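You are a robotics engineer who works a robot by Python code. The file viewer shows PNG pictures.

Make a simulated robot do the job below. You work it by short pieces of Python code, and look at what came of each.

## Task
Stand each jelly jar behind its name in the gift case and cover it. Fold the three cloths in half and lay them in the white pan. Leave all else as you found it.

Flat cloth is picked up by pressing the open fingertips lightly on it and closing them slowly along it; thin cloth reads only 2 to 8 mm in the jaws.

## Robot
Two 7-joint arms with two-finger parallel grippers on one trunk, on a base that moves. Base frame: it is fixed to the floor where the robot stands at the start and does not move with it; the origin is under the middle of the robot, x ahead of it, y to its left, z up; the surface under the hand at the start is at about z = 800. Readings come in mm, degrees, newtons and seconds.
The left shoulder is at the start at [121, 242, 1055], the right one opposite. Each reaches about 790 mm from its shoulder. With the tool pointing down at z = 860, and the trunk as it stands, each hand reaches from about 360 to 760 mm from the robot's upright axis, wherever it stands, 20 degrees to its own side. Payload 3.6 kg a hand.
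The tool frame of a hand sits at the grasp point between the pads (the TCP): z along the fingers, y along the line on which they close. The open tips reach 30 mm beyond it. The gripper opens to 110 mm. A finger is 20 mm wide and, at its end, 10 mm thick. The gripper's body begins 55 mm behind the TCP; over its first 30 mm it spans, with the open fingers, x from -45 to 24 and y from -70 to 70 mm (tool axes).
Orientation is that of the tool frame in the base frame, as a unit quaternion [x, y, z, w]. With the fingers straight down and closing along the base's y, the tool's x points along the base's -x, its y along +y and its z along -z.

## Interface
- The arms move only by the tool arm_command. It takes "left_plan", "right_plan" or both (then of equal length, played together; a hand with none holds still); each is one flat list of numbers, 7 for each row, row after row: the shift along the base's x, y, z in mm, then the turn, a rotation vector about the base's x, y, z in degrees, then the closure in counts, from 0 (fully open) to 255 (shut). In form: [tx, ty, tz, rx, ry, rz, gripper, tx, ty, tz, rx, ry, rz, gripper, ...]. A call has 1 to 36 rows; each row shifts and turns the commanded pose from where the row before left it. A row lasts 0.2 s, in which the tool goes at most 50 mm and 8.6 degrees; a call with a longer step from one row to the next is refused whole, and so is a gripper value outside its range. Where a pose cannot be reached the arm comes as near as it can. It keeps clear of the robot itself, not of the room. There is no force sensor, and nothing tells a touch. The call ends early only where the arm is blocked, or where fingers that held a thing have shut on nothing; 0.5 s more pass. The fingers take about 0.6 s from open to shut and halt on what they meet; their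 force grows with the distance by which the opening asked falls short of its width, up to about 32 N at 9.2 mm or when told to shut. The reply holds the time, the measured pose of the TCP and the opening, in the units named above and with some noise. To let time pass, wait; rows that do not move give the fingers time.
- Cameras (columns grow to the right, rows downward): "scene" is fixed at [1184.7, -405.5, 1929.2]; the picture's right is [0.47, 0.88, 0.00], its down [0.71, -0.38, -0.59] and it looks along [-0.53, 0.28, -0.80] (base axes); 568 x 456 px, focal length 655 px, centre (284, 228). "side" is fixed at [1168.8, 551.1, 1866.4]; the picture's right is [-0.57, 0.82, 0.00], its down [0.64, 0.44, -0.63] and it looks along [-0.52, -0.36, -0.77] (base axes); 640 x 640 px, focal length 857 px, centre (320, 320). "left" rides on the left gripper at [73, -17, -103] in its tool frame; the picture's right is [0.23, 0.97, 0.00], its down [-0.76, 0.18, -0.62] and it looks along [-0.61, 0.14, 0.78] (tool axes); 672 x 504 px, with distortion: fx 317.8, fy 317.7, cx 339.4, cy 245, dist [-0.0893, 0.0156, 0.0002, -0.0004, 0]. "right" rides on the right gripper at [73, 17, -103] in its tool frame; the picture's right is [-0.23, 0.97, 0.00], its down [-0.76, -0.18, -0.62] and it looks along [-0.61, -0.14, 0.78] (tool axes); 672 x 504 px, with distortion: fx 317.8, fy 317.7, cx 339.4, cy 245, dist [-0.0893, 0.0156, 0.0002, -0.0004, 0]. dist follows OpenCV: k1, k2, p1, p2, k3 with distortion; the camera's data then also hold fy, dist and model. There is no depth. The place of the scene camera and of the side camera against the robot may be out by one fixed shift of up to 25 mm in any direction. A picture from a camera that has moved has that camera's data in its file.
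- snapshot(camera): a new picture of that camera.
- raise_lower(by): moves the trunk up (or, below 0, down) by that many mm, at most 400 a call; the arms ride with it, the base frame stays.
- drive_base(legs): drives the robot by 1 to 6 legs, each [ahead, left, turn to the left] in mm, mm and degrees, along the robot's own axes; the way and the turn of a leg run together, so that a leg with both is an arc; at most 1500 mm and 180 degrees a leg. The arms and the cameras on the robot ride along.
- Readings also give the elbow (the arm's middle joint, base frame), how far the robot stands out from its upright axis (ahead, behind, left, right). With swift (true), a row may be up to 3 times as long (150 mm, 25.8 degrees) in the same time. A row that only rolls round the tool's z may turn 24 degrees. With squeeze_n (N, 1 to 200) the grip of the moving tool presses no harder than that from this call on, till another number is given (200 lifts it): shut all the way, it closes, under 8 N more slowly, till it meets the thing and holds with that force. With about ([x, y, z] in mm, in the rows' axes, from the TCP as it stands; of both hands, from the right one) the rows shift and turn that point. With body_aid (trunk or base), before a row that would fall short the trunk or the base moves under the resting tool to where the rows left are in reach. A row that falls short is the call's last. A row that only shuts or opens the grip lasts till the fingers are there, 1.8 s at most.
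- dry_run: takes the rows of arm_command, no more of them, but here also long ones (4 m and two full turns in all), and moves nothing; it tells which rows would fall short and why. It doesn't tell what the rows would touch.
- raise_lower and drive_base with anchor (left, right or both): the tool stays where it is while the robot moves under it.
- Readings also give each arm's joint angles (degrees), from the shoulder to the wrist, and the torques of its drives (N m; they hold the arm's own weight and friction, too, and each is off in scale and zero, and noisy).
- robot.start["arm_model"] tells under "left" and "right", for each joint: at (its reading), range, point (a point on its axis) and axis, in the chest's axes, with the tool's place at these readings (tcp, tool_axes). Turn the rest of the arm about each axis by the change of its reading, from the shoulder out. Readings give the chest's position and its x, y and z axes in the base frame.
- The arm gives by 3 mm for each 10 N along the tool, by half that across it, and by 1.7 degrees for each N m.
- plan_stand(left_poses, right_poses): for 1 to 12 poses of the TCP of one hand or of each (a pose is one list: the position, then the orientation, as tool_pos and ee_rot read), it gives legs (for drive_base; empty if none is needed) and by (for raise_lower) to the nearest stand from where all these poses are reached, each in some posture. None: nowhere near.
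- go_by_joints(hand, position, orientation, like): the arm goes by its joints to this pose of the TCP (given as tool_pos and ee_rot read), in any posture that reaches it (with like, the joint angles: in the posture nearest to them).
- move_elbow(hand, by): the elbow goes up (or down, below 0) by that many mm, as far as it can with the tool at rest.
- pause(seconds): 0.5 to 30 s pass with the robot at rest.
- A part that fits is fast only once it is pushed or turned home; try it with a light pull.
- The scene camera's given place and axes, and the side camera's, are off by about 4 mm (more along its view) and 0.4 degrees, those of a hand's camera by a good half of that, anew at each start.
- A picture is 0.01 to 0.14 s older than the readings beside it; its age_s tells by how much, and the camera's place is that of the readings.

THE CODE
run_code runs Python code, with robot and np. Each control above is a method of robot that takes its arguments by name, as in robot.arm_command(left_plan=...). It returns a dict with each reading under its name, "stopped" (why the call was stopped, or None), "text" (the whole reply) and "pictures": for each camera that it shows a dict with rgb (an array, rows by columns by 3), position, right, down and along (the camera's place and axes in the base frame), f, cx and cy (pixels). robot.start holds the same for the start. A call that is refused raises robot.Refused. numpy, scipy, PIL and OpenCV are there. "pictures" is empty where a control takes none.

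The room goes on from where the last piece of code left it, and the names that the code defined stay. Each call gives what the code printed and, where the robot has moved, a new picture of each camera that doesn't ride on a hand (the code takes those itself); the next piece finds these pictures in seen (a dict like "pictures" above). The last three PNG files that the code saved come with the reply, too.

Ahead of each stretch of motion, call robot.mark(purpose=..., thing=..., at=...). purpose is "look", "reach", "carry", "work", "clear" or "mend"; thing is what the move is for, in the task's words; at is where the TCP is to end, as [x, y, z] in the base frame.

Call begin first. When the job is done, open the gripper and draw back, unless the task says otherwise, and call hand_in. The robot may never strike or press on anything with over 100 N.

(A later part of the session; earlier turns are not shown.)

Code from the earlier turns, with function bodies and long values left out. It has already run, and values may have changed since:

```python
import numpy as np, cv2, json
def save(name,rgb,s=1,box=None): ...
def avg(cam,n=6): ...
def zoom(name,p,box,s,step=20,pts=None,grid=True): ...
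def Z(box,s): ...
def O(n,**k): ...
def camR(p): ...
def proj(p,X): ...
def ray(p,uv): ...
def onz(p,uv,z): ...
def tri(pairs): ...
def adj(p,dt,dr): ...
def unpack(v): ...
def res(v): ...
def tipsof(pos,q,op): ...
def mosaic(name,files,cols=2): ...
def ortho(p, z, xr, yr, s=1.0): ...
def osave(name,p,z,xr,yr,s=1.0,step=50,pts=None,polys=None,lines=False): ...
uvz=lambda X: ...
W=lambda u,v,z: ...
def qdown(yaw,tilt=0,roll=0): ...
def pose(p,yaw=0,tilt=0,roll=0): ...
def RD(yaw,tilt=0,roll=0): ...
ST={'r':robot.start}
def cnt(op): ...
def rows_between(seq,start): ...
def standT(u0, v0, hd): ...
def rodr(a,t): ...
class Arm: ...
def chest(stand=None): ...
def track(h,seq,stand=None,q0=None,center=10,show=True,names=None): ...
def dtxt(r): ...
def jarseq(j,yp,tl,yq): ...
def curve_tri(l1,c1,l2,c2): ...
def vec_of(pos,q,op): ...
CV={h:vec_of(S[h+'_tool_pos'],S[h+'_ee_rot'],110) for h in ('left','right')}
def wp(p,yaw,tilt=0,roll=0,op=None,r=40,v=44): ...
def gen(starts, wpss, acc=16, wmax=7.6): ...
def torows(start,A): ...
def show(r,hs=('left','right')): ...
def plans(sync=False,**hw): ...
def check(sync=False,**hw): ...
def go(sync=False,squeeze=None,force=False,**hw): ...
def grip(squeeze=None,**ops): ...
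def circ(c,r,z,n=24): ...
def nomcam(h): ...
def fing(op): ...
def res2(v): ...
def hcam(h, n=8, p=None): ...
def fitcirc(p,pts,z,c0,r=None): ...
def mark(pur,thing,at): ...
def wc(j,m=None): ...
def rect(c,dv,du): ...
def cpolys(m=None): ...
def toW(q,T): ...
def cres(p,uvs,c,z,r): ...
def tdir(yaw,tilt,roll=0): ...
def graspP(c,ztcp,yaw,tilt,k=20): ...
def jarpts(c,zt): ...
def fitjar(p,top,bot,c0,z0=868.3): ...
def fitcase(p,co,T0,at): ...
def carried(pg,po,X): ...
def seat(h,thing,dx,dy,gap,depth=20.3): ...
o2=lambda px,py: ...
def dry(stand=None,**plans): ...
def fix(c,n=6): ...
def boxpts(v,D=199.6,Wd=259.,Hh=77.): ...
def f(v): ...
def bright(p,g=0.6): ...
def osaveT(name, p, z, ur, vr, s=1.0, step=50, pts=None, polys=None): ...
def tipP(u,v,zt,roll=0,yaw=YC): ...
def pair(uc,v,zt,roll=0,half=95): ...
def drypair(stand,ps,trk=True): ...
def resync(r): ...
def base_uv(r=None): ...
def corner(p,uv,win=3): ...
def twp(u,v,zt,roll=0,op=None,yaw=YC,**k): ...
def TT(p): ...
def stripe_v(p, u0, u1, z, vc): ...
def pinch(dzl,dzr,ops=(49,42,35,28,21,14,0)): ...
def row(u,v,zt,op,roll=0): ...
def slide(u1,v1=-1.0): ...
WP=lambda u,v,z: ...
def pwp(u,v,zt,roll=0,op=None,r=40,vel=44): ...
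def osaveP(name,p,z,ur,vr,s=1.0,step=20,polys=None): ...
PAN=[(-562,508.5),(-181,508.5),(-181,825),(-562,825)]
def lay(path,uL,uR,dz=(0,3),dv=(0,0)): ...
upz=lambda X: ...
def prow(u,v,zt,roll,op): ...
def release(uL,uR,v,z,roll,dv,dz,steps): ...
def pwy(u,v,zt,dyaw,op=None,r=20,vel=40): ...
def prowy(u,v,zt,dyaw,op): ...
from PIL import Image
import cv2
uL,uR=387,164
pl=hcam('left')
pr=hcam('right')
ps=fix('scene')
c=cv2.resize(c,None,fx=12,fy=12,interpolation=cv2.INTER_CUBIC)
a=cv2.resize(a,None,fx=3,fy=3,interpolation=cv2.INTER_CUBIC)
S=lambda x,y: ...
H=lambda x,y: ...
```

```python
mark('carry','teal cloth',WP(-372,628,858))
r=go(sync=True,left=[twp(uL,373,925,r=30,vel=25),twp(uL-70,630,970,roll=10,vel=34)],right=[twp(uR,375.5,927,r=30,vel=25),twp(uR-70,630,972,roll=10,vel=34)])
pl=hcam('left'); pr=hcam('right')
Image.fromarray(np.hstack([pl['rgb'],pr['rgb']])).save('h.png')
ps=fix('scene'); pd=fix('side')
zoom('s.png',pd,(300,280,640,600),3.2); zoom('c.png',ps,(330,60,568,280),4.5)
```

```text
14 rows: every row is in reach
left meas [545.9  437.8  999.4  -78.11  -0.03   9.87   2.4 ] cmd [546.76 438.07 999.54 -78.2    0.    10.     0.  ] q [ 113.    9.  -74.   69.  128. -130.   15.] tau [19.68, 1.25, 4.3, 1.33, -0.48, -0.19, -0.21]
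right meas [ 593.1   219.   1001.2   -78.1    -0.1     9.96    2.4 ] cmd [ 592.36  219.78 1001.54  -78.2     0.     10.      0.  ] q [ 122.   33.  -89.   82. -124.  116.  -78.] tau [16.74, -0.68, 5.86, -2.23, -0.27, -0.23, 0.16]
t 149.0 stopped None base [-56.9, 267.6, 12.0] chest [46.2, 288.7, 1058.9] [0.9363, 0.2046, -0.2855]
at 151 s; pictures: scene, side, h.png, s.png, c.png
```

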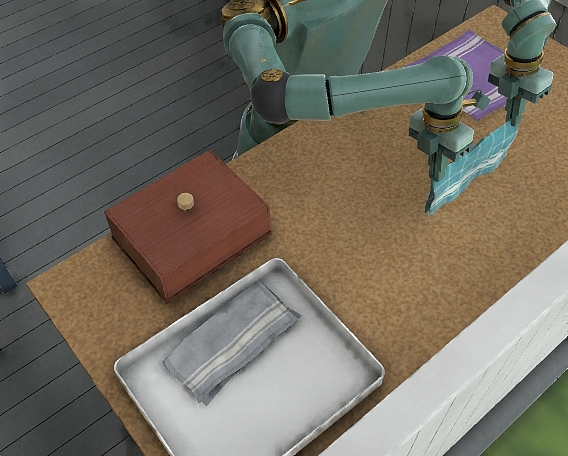

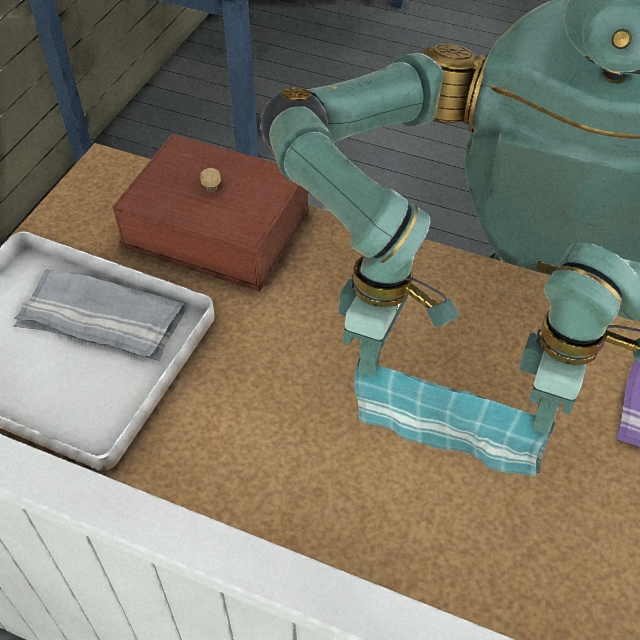

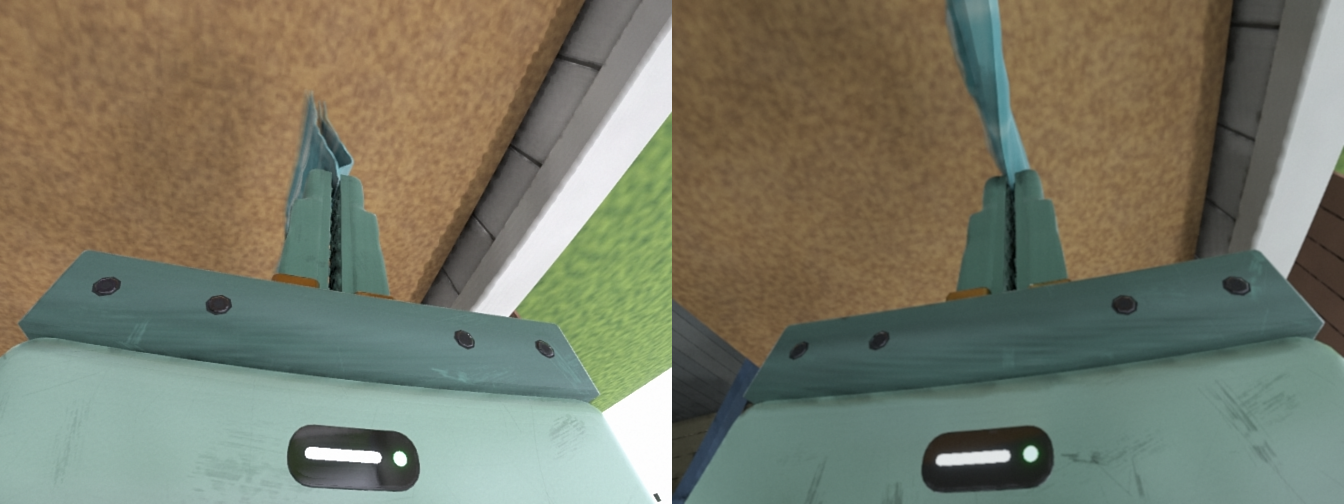

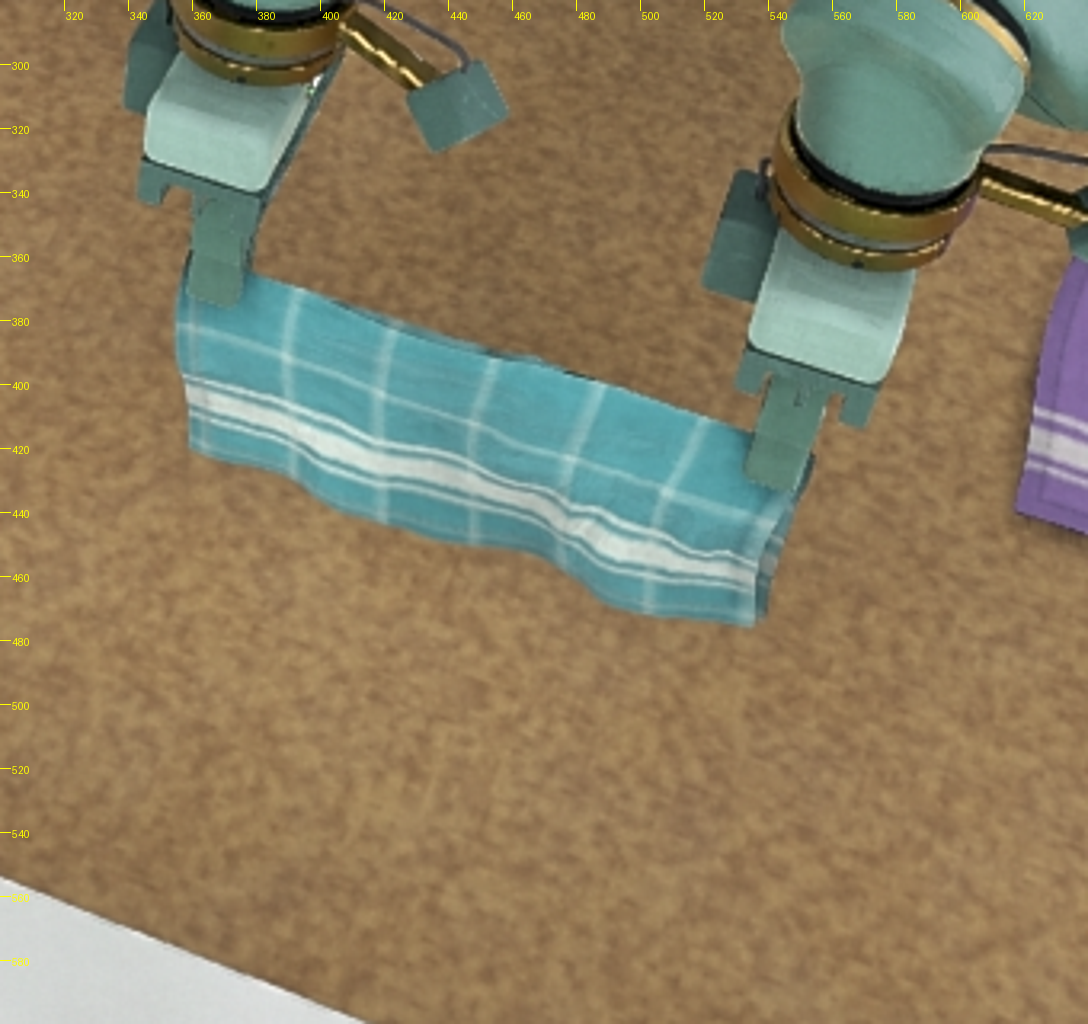

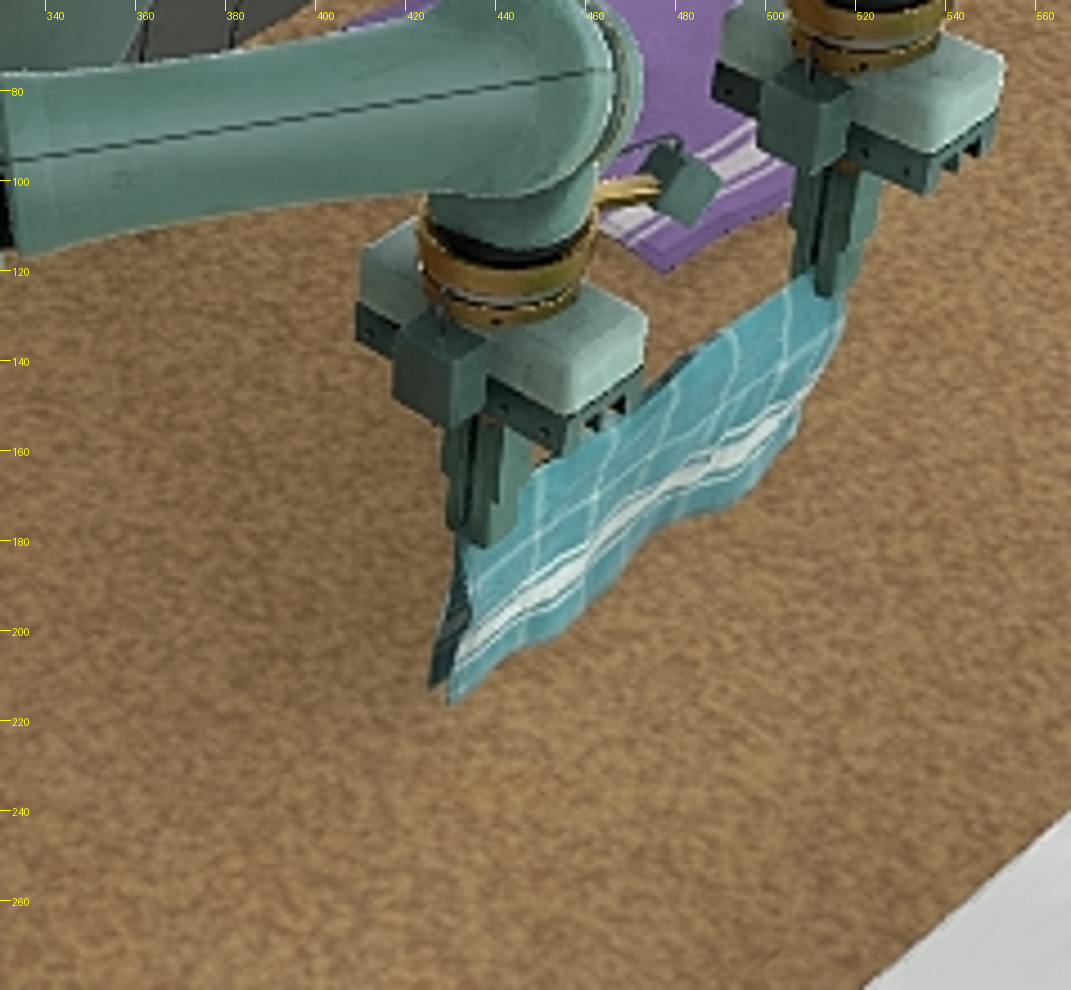

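```python
mark('carry','teal cloth',WP(-372,630,858))
r=slide(-270)
ps=fix('scene'); pd=fix('side')
print({h:np.round(upz(CV[h][:3]),1) for h in CV}, CV)
osaveP('a.png',ps,808,(-580,-160),(490,840),s=2.5,polys=[PAN])
```

```text
left meas [660.7  -94.6  999.   -78.19   0.03   9.79   2.4 ] cmd [660.7  -94.6  999.   -78.19   0.03   9.79   0.  ] q [ 113.    9.  -74.   69.  128. -130.   15.] tau [19.99, 0.87, 4.63, 1.46, -0.42, -0.12, -0.29]
right meas [ 706.8  -312.9  1001.3   -78.17   -0.11    9.97    2.4 ] cmd [ 706.8  -312.9  1001.3   -78.17   -0.11    9.97    0.  ] q [ 122.   33.  -89.   83. -124.  116.  -78.] tau [16.34, -0.7, 5.63, -2.17, -0.37, -0.14, 0.18]
t 161.8 stopped None base [63.4, -267.3, 12.1] chest [160.5, -243.1, 1058.8] [0.9365, 0.2036, -0.2856]
base uv (np.float64(-274.61630270276794), np.float64(7.398397790180266), 12.1) took 12.8 [670.0, 290.0, 340.0, 450.0]
{'left': array([-209. ,  633.9,  999. ]), 'right': array([-432. ,  641. , 1001.3])} {'left': array([660.7 , -94.6 , 999.  , -78.19,   0.03,   9.79,   0.  ]), 'right': array([ 706.8 , -312.9 , 1001.3 ,  -78.17,   -0.11,    9.97,    0.  ])}
at 162 s; pictures: scene, side, a.png
```

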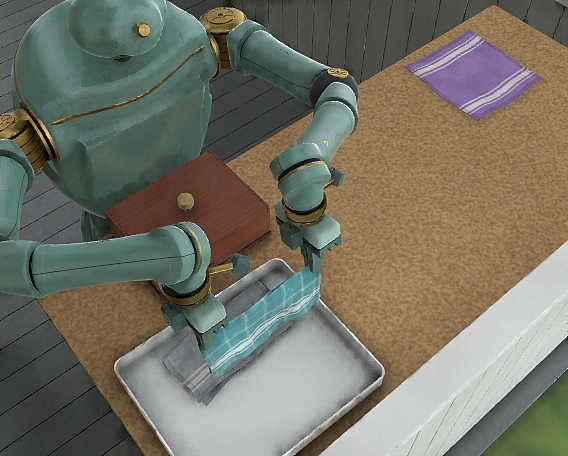

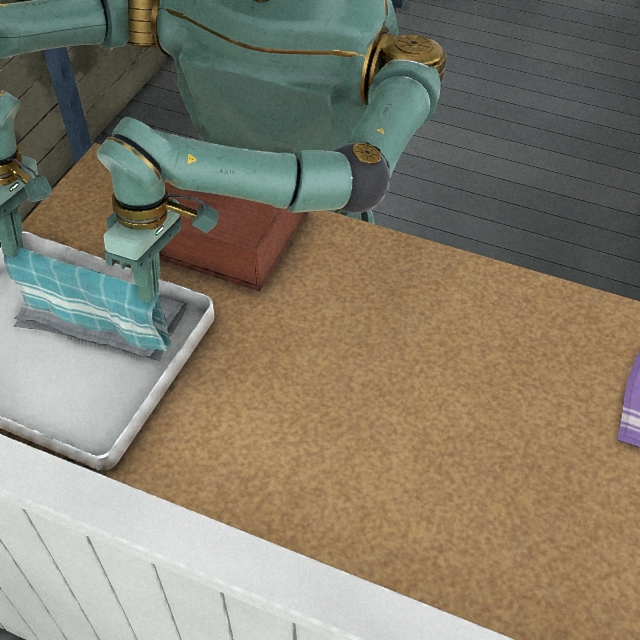

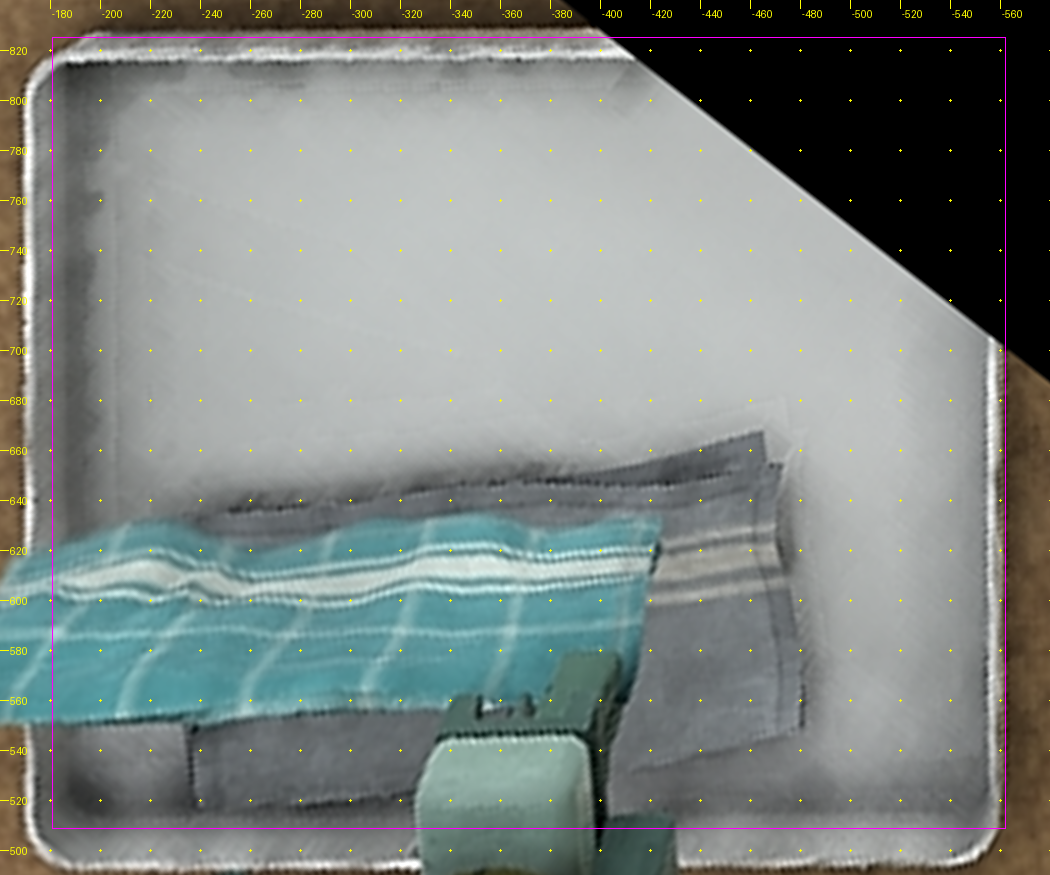

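```python
uL,uR=-255,-478
mark('carry','teal cloth',WP(-366,620,858))
r=lay([(788,948,20,25,30),(768,905,20,25,20),(692,872,20,30,22),(656,850,20,20,20),(630,830,20,10,14)],uL,uR,dv=(-1,2))
pl=hcam('left'); pr=hcam('right')
Image.fromarray(np.hstack([pl['rgb'],pr['rgb']])).save('h.png')
ps=fix('scene'); pd=fix('side')
osaveP('a.png',ps,812,(-580,-160),(490,840),s=2.5,polys=[PAN])
osaveP('b.png',pd,812,(-580,-160),(490,840),s=2.5,polys=[PAN])
```

```text
17 rows: left hand would fall short: row 5, 6 (row 5: the arm is stretched; short by 15.0 mm and 1.0 degrees; another posture of the arm reaches the last pose; with body_aid the robot looks for a place from which the rows are in reach)
Traceback (most recent call last):
  File "code77", line 3, in <module>
    r=lay([(788,948,20,25,30),(768,905,20,25,20),(692,872,20,30,22),(656,850,20,20,20),(630,830,20,10,14)],uL,uR,dv=(-1,2))
  File "code52", line 4, in lay
    return go(sync=True,left=L,right=R_)
  File "code12", line 51, in go
    if not force and not check(**As): raise RuntimeError('not in reach')
                                      ^^^^^^^^^^^^^^^^^^^^^^^^^^^^^^^^^^
RuntimeError: not in reach
at 162 s; pictures: scene, side
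```

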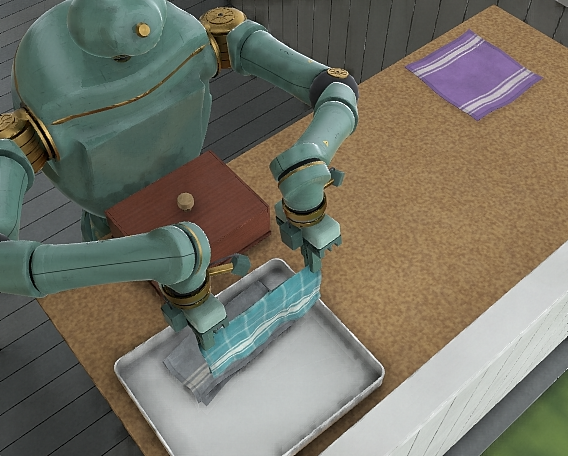

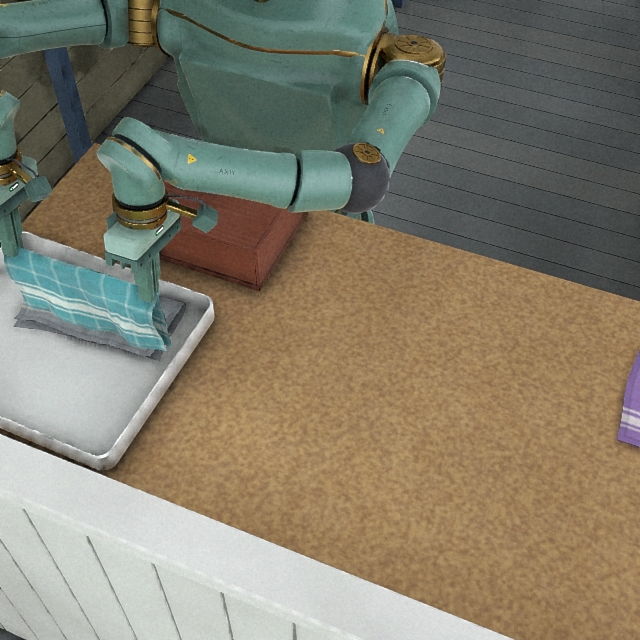

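```python
r=lay([(785,948,33,25,30),(768,905,33,25,20),(692,872,27,30,22),(656,850,23,20,20),(630,830,20,10,14)],uL,uR,dv=(-1,2))
pl=hcam('left'); pr=hcam('right')
Image.fromarray(np.hstack([pl['rgb'],pr['rgb']])).save('h.png')
ps=fix('scene'); pd=fix('side')
osaveP('a.png',ps,812,(-580,-160),(490,840),s=2.5,polys=[PAN])
osaveP('b.png',pd,812,(-580,-160),(490,840),s=2.5,polys=[PAN])
```

```text
16 rows: every row is in reach
left meas [ 653.4  -141.8   857.8   -80.02   -0.04   20.12    2.4 ] cmd [ 653.87 -142.54  858.19  -79.9     0.     20.      0.  ] q [  96.    9.  -78.   84.   96. -112.   16.] tau [18.86, -0.75, 5.44, 1.99, -0.4, -0.09, -0.3]
right meas [ 695.5  -361.7   860.6   -79.87    0.06   20.03    2.4 ] cmd [ 695.93 -361.56  861.19  -79.9     0.     20.      0.  ] q [ 105.   48.  -90.  104. -137.   94.  -57.] tau [14.26, 0.52, 6.63, -1.49, -0.27, -0.26, 0.17]
t 165.9 stopped None base [63.4, -267.3, 12.1] chest [160.8, -243.5, 1058.3] [0.9362, 0.2038, -0.2862]
at 166 s; pictures: scene, side, h.png, a.png, b.png
```

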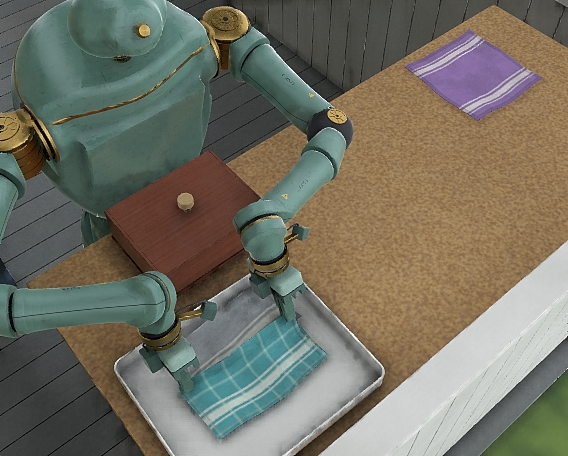

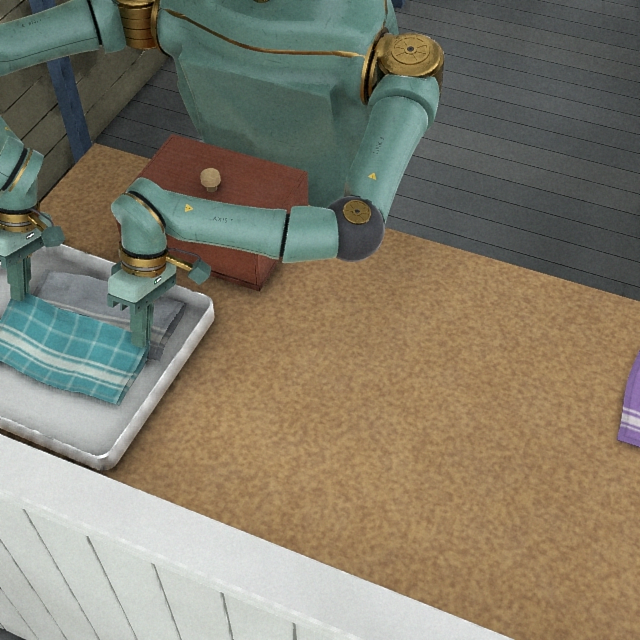

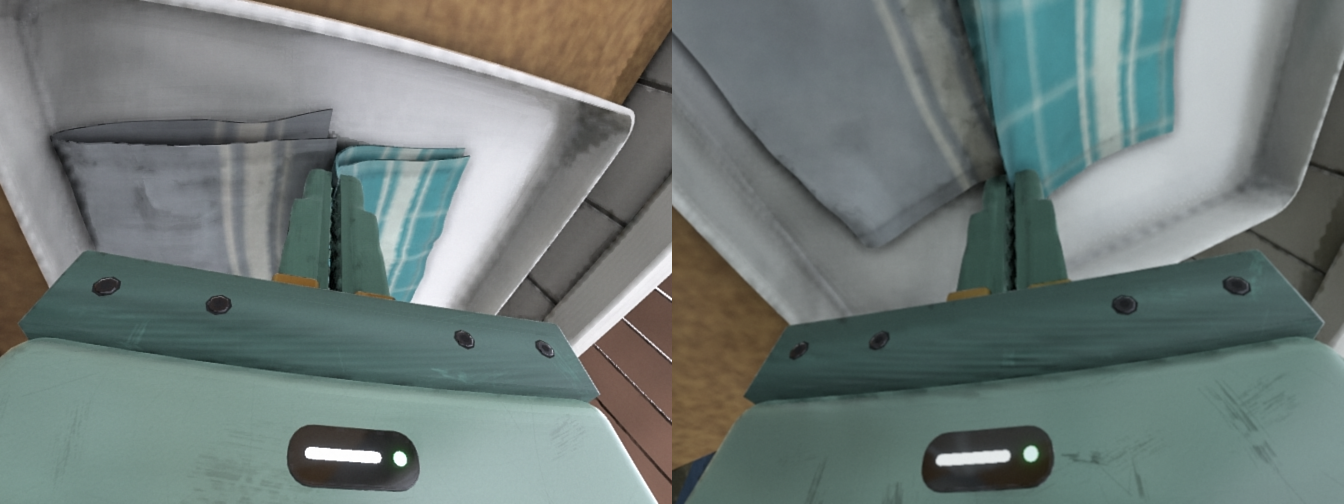

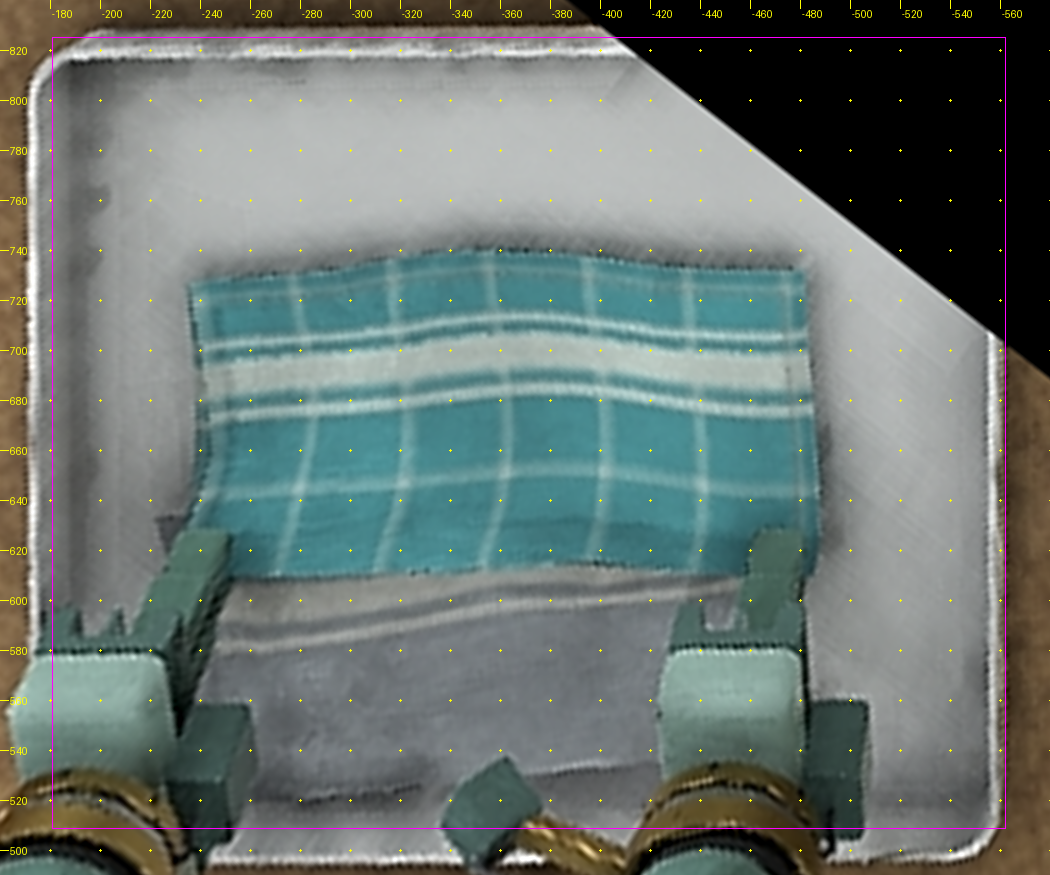

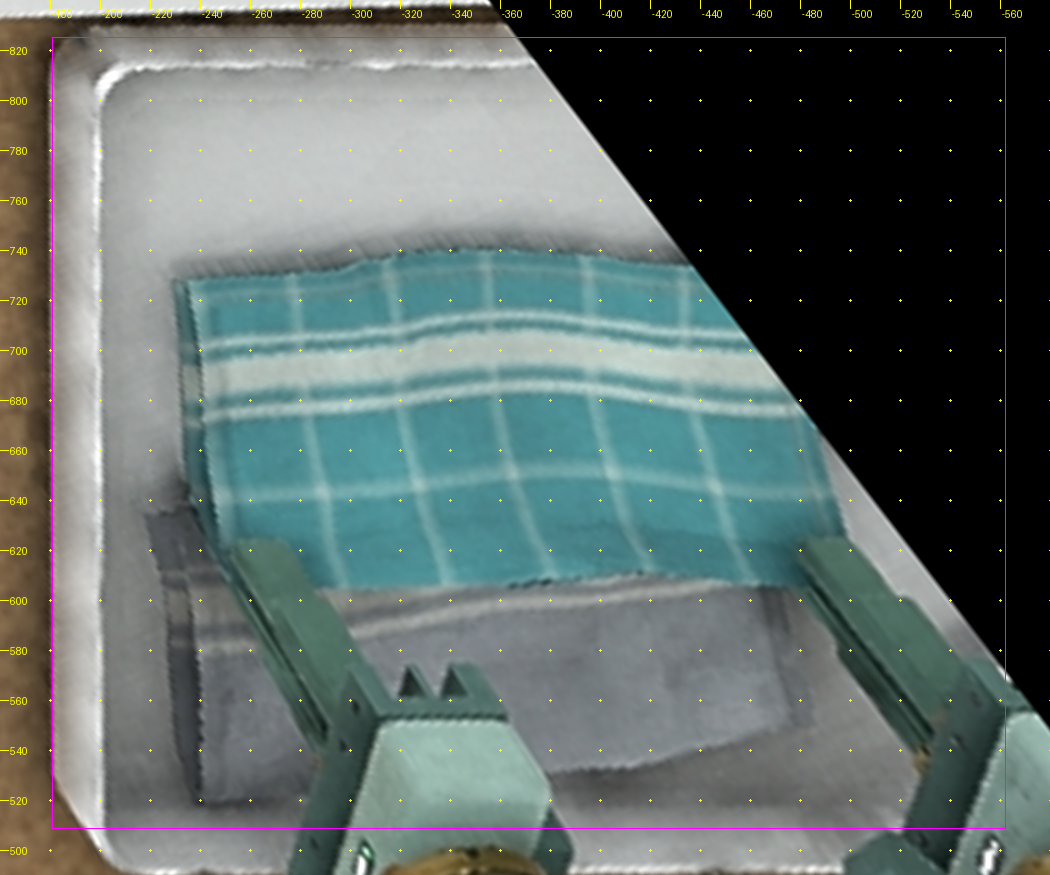

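```python
mark('clear','teal cloth',WP(-366,636,934))
r=release(uL,uR,630,830,20,(-1,2),(0,3),[(1,1,None,16),(2,3,None,19),(1,8,None,19),(-3,18,None,19),(-8,32,None,19),(-10,50,17,19),(-10,68,12,22),(-10,82,7,26)])
pl=hcam('left'); pr=hcam('right')
Image.fromarray(np.hstack([pl['rgb'],pr['rgb']])).save('h.png')
ps=fix('scene'); pd=fix('side')
osaveP('a.png',ps,812,(-580,-160),(490,840),s=2.5,polys=[PAN])
osaveP('b.png',pd,812,(-580,-160),(490,840),s=2.5,polys=[PAN])
```

```text
8 rows: every row is in reach
left meas [ 649.9  -143.6   942.1   -80.19    0.29    7.13   26.4 ] cmd [ 650.53 -143.14  941.78  -79.9     0.      7.     26.  ] q [ 108.    5.  -76.   70.  123. -124.   15.] tau [19.17, 0.22, 4.94, 1.78, -0.34, 0.07, -0.19]
right meas [ 692.4  -361.9   944.7   -79.76    0.04    6.75   25.5 ] cmd [ 692.59 -362.16  944.78  -79.9     0.      7.     26.  ] q [ 118.   42.  -91.   92. -124.  112.  -75.] tau [15.96, -1.43, 5.88, -2.22, -0.02, -0.15, 0.15]
t 168.0 stopped None base [63.4, -267.3, 12.1] chest [160.7, -243.4, 1058.3] [0.9363, 0.2037, -0.2862]
at 168 s; pictures: scene, side, h.png, a.png, b.png
```

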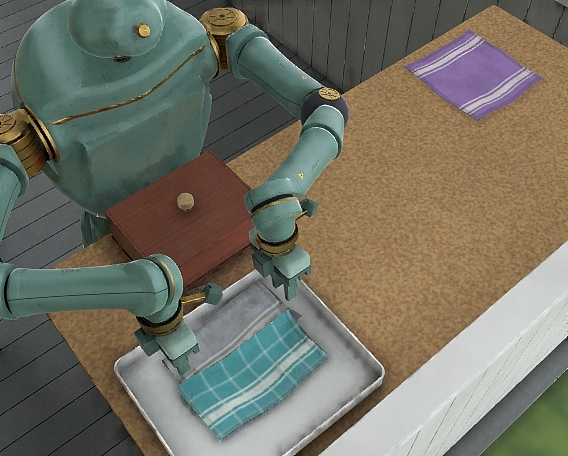

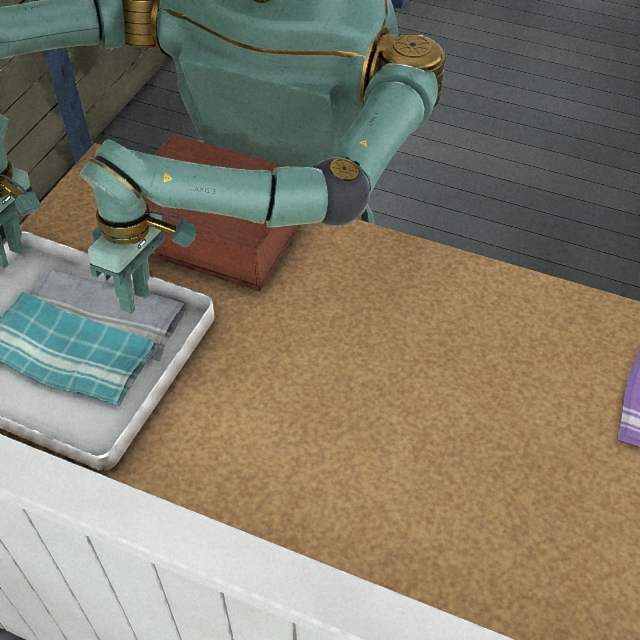

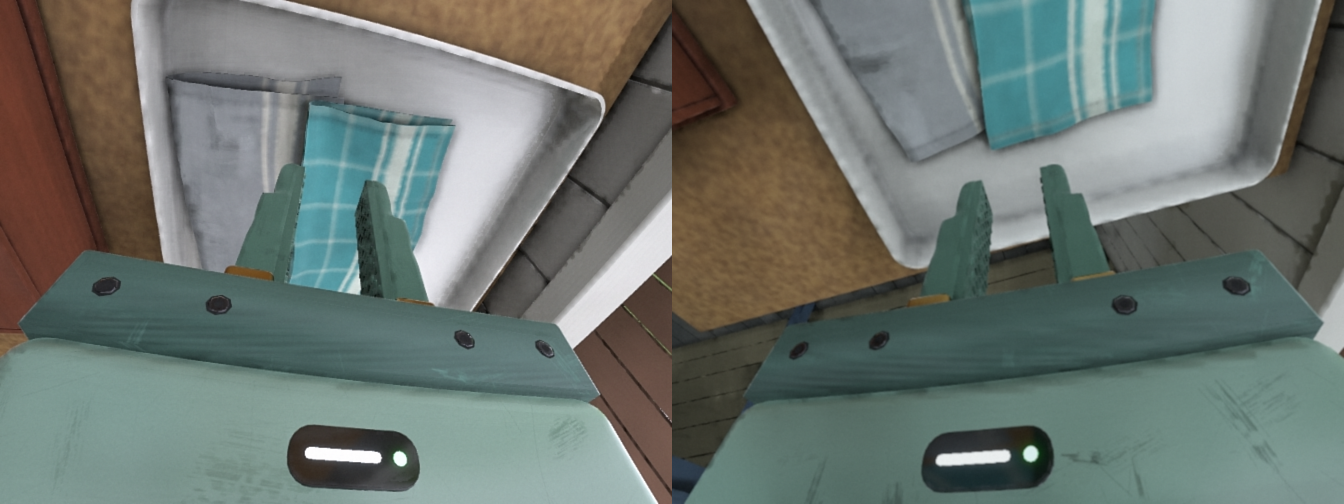

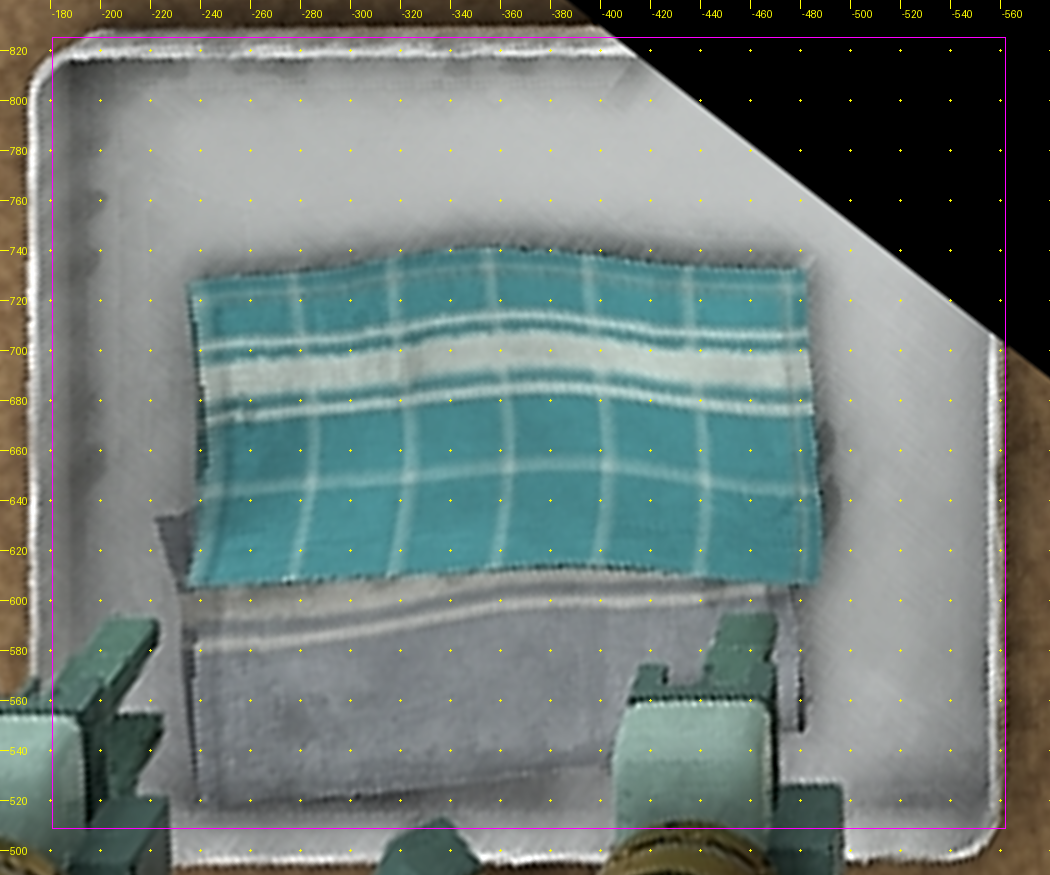

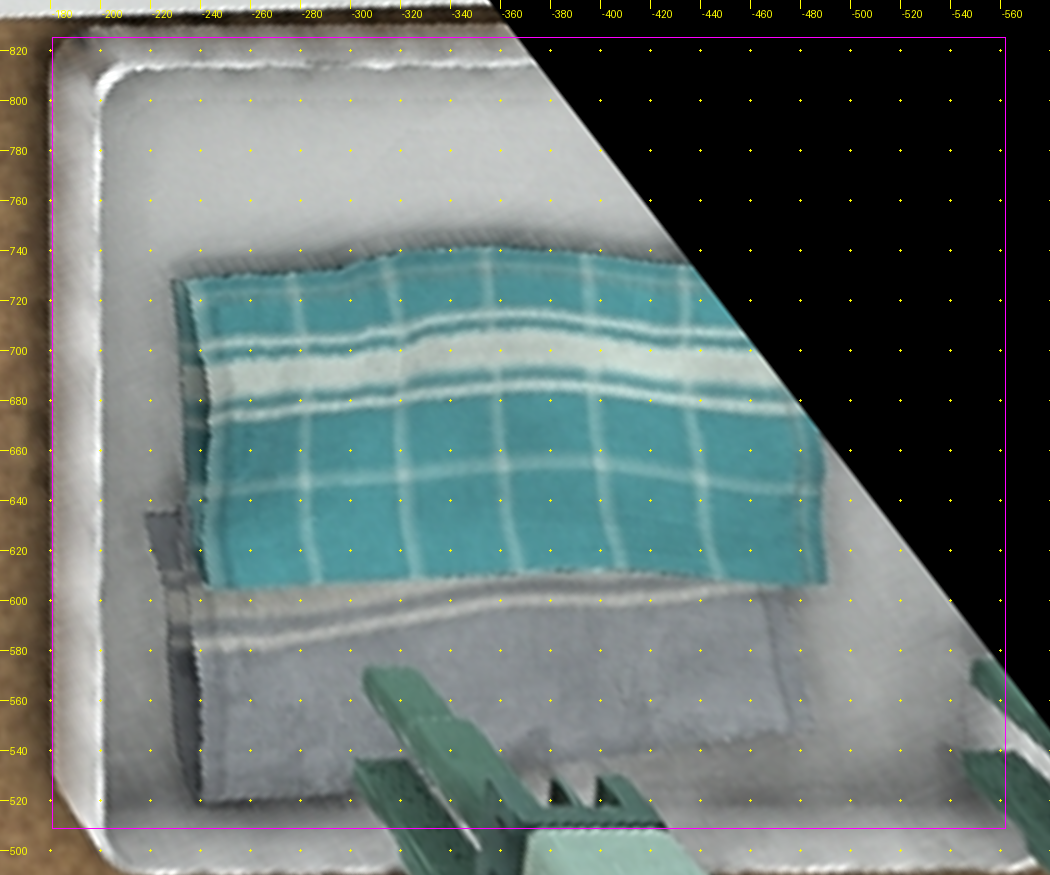

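```python
rr=ST['r']
for k in rr:
    if 'elbow' in k: print(k,np.round(uvz(np.array(rr[k])),0) if np.size(rr[k])==3 else rr[k])
osaveT('a.png',ps,803,(400,720),(220,520),s=3,step=20)
```

```text
left_elbow [ -30.  437. 1066.]
right_elbow [-698.  376. 1100.]
at 168 s; pictures: a.png
```

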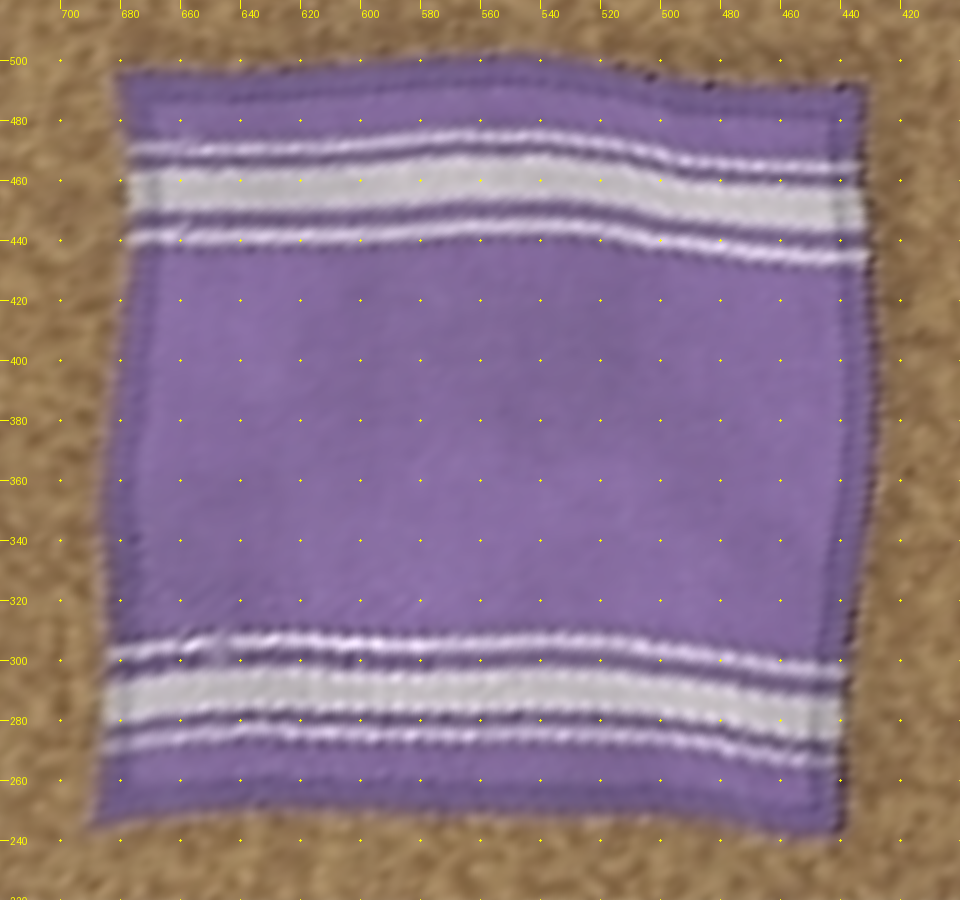

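```python
mark('reach','purple cloth',W(555,371,830))
r=slide(440)
assert r['stopped'] is None
uL,uR=668,443
r=go(sync=True,left=[twp(uL,373,890,op=50,r=30),twp(uL,373,850,vel=25)],right=[twp(uR,372,892,op=50,r=30),twp(uR,372,852,vel=25)])
pl=hcam('left'); pr=hcam('right')
Image.fromarray(np.hstack([pl['rgb'],pr['rgb']])).save('h.png')
osaveT('a.png',pr,805.5,(400,560),(220,520),s=3.5,step=20)
osaveT('b.png',pl,803,(570,730),(220,520),s=3.5,step=20)
```

```text
left meas [489.5  562.   941.8  -79.78   0.33   7.3   26.4 ] cmd [489.5  562.   941.8  -79.78   0.33   7.3   26.  ] q [ 108.    5.  -76.   70.  123. -124.   15.] tau [19.67, -0.27, 4.6, 1.72, -0.23, 0.02, -0.28]
right meas [533.5  343.2  944.8  -79.43  -0.02   6.84  25.5 ] cmd [533.5  343.2  944.8  -79.43  -0.02   6.84  26.  ] q [ 118.   42.  -91.   92. -124.  112.  -75.] tau [15.16, -0.86, 6.46, -2.11, -0.15, -0.18, 0.19]
t 172.1 stopped None base [-99.4, 436.5, 12.7] chest [0.7, 458.7, 1058.2] [0.9351, 0.2091, -0.2862]
base uv (np.float64(447.6025227475495), np.float64(-8.036891813970003), 12.7) took 4.1 [650.0, 290.0, 310.0, 500.0]
11 rows: every row is in reach
left meas [227.8  730.5  879.8  -78.39   0.02   0.16  50.9 ] cmd [228.51 730.16 880.   -78.2    0.     0.    50.  ] q [ 101.   59.  -80.  140.  132. -118.   30.] tau [12.12, 0.02, 3.99, 0.62, -0.02, -0.04, -0.24]
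right meas [273.4  509.5  881.8  -78.23  -0.07   0.09  50.9 ] cmd [273.55 509.71 882.   -78.2    0.     0.    50.  ] q [ 106.   15.  -86.  121. -126.  115.  -21.] tau [12.36, 0.36, 5.75, -1.11, -0.12, -0.08, 0.12]
t 174.9 stopped None base [-99.4, 436.5, 12.7] chest [0.9, 458.9, 1057.3] [0.9348, 0.209, -0.2871]
at 175 s; pictures: scene, side, h.png, a.png, b.png
```

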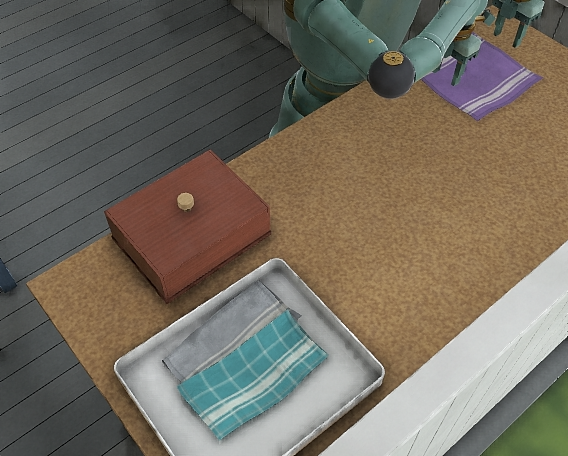

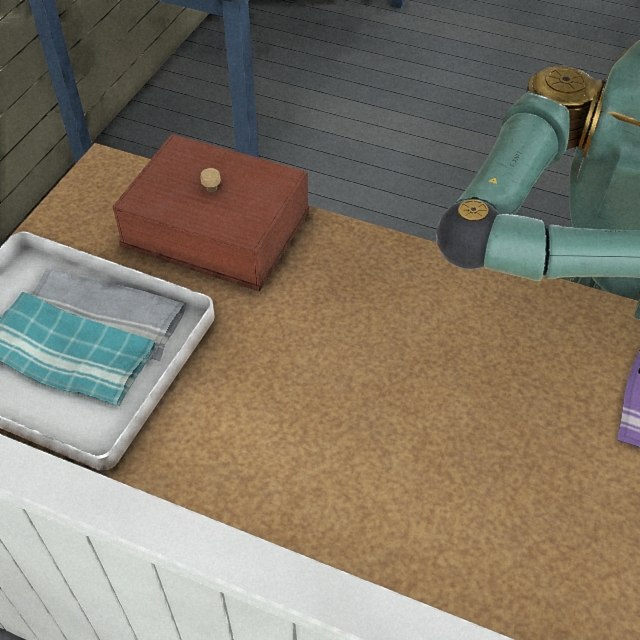

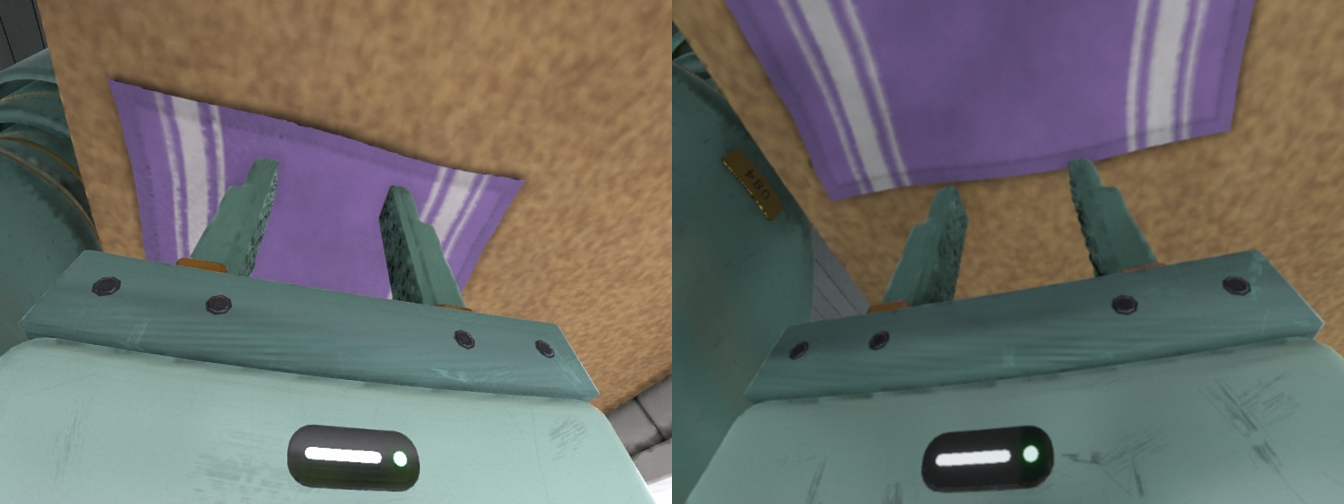

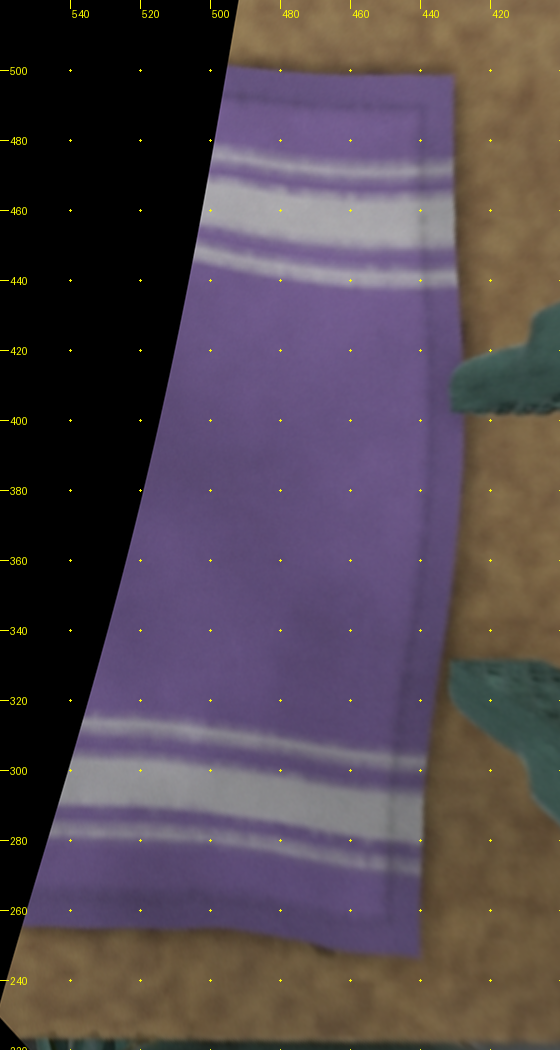

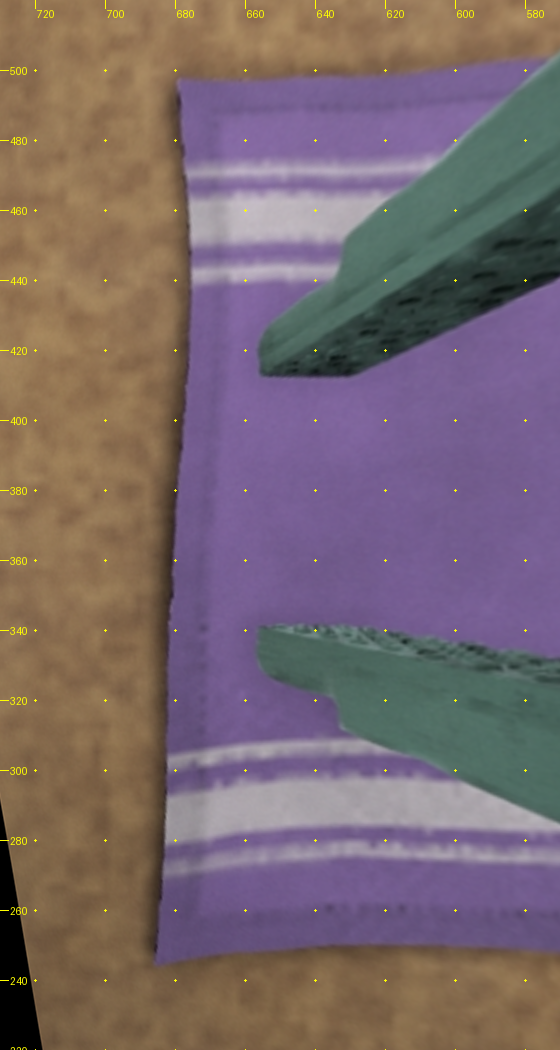

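```python
uL,uR=665,444
mark('reach','purple cloth',W(555,374,829))
r=go(sync=True,left=[twp(uL,373,815,r=10,vel=25),twp(uL,373,798.2,vel=7)],right=[twp(uR,375,817.5,r=10,vel=25),twp(uR,375,800.7,vel=7)])
pl=hcam('left'); pr=hcam('right')
print('left tool',uvz(pl['tool'][0]).round(1),'right tool',uvz(pr['tool'][0]).round(1))
Image.fromarray(np.hstack([pl['rgb'],pr['rgb']])).save('h.png')
```

```text
5 rows: every row is in reach
left meas [227.7  727.2  831.4  -78.55  -0.16   0.02  47.9 ] cmd [229.13 727.22 828.2  -78.2    0.     0.    50.  ] q [  92.   58.  -82.  139.  120. -114.   27.] tau [9.89, -0.15, 2.05, 1.38, -0.32, 0.29, -0.18]
right meas [275.1  511.4  834.3  -78.23  -0.13   0.34  48.6 ] cmd [276.28 511.3  830.7  -78.2    0.     0.    50.  ] q [ 100.   15.  -90.  120. -133.  112.  -21.] tau [10.21, 0.4, 4.31, -1.57, -0.02, -0.08, 0.13]
t 176.5 stopped None base [-99.4, 436.6, 12.7] chest [-0.5, 458.4, 1058.9] [0.9355, 0.2094, -0.2845]
left tool [665.4 371.3 831.8] right tool [444.1 373.9 833.4]
at 177 s; pictures: scene, side, h.png
```

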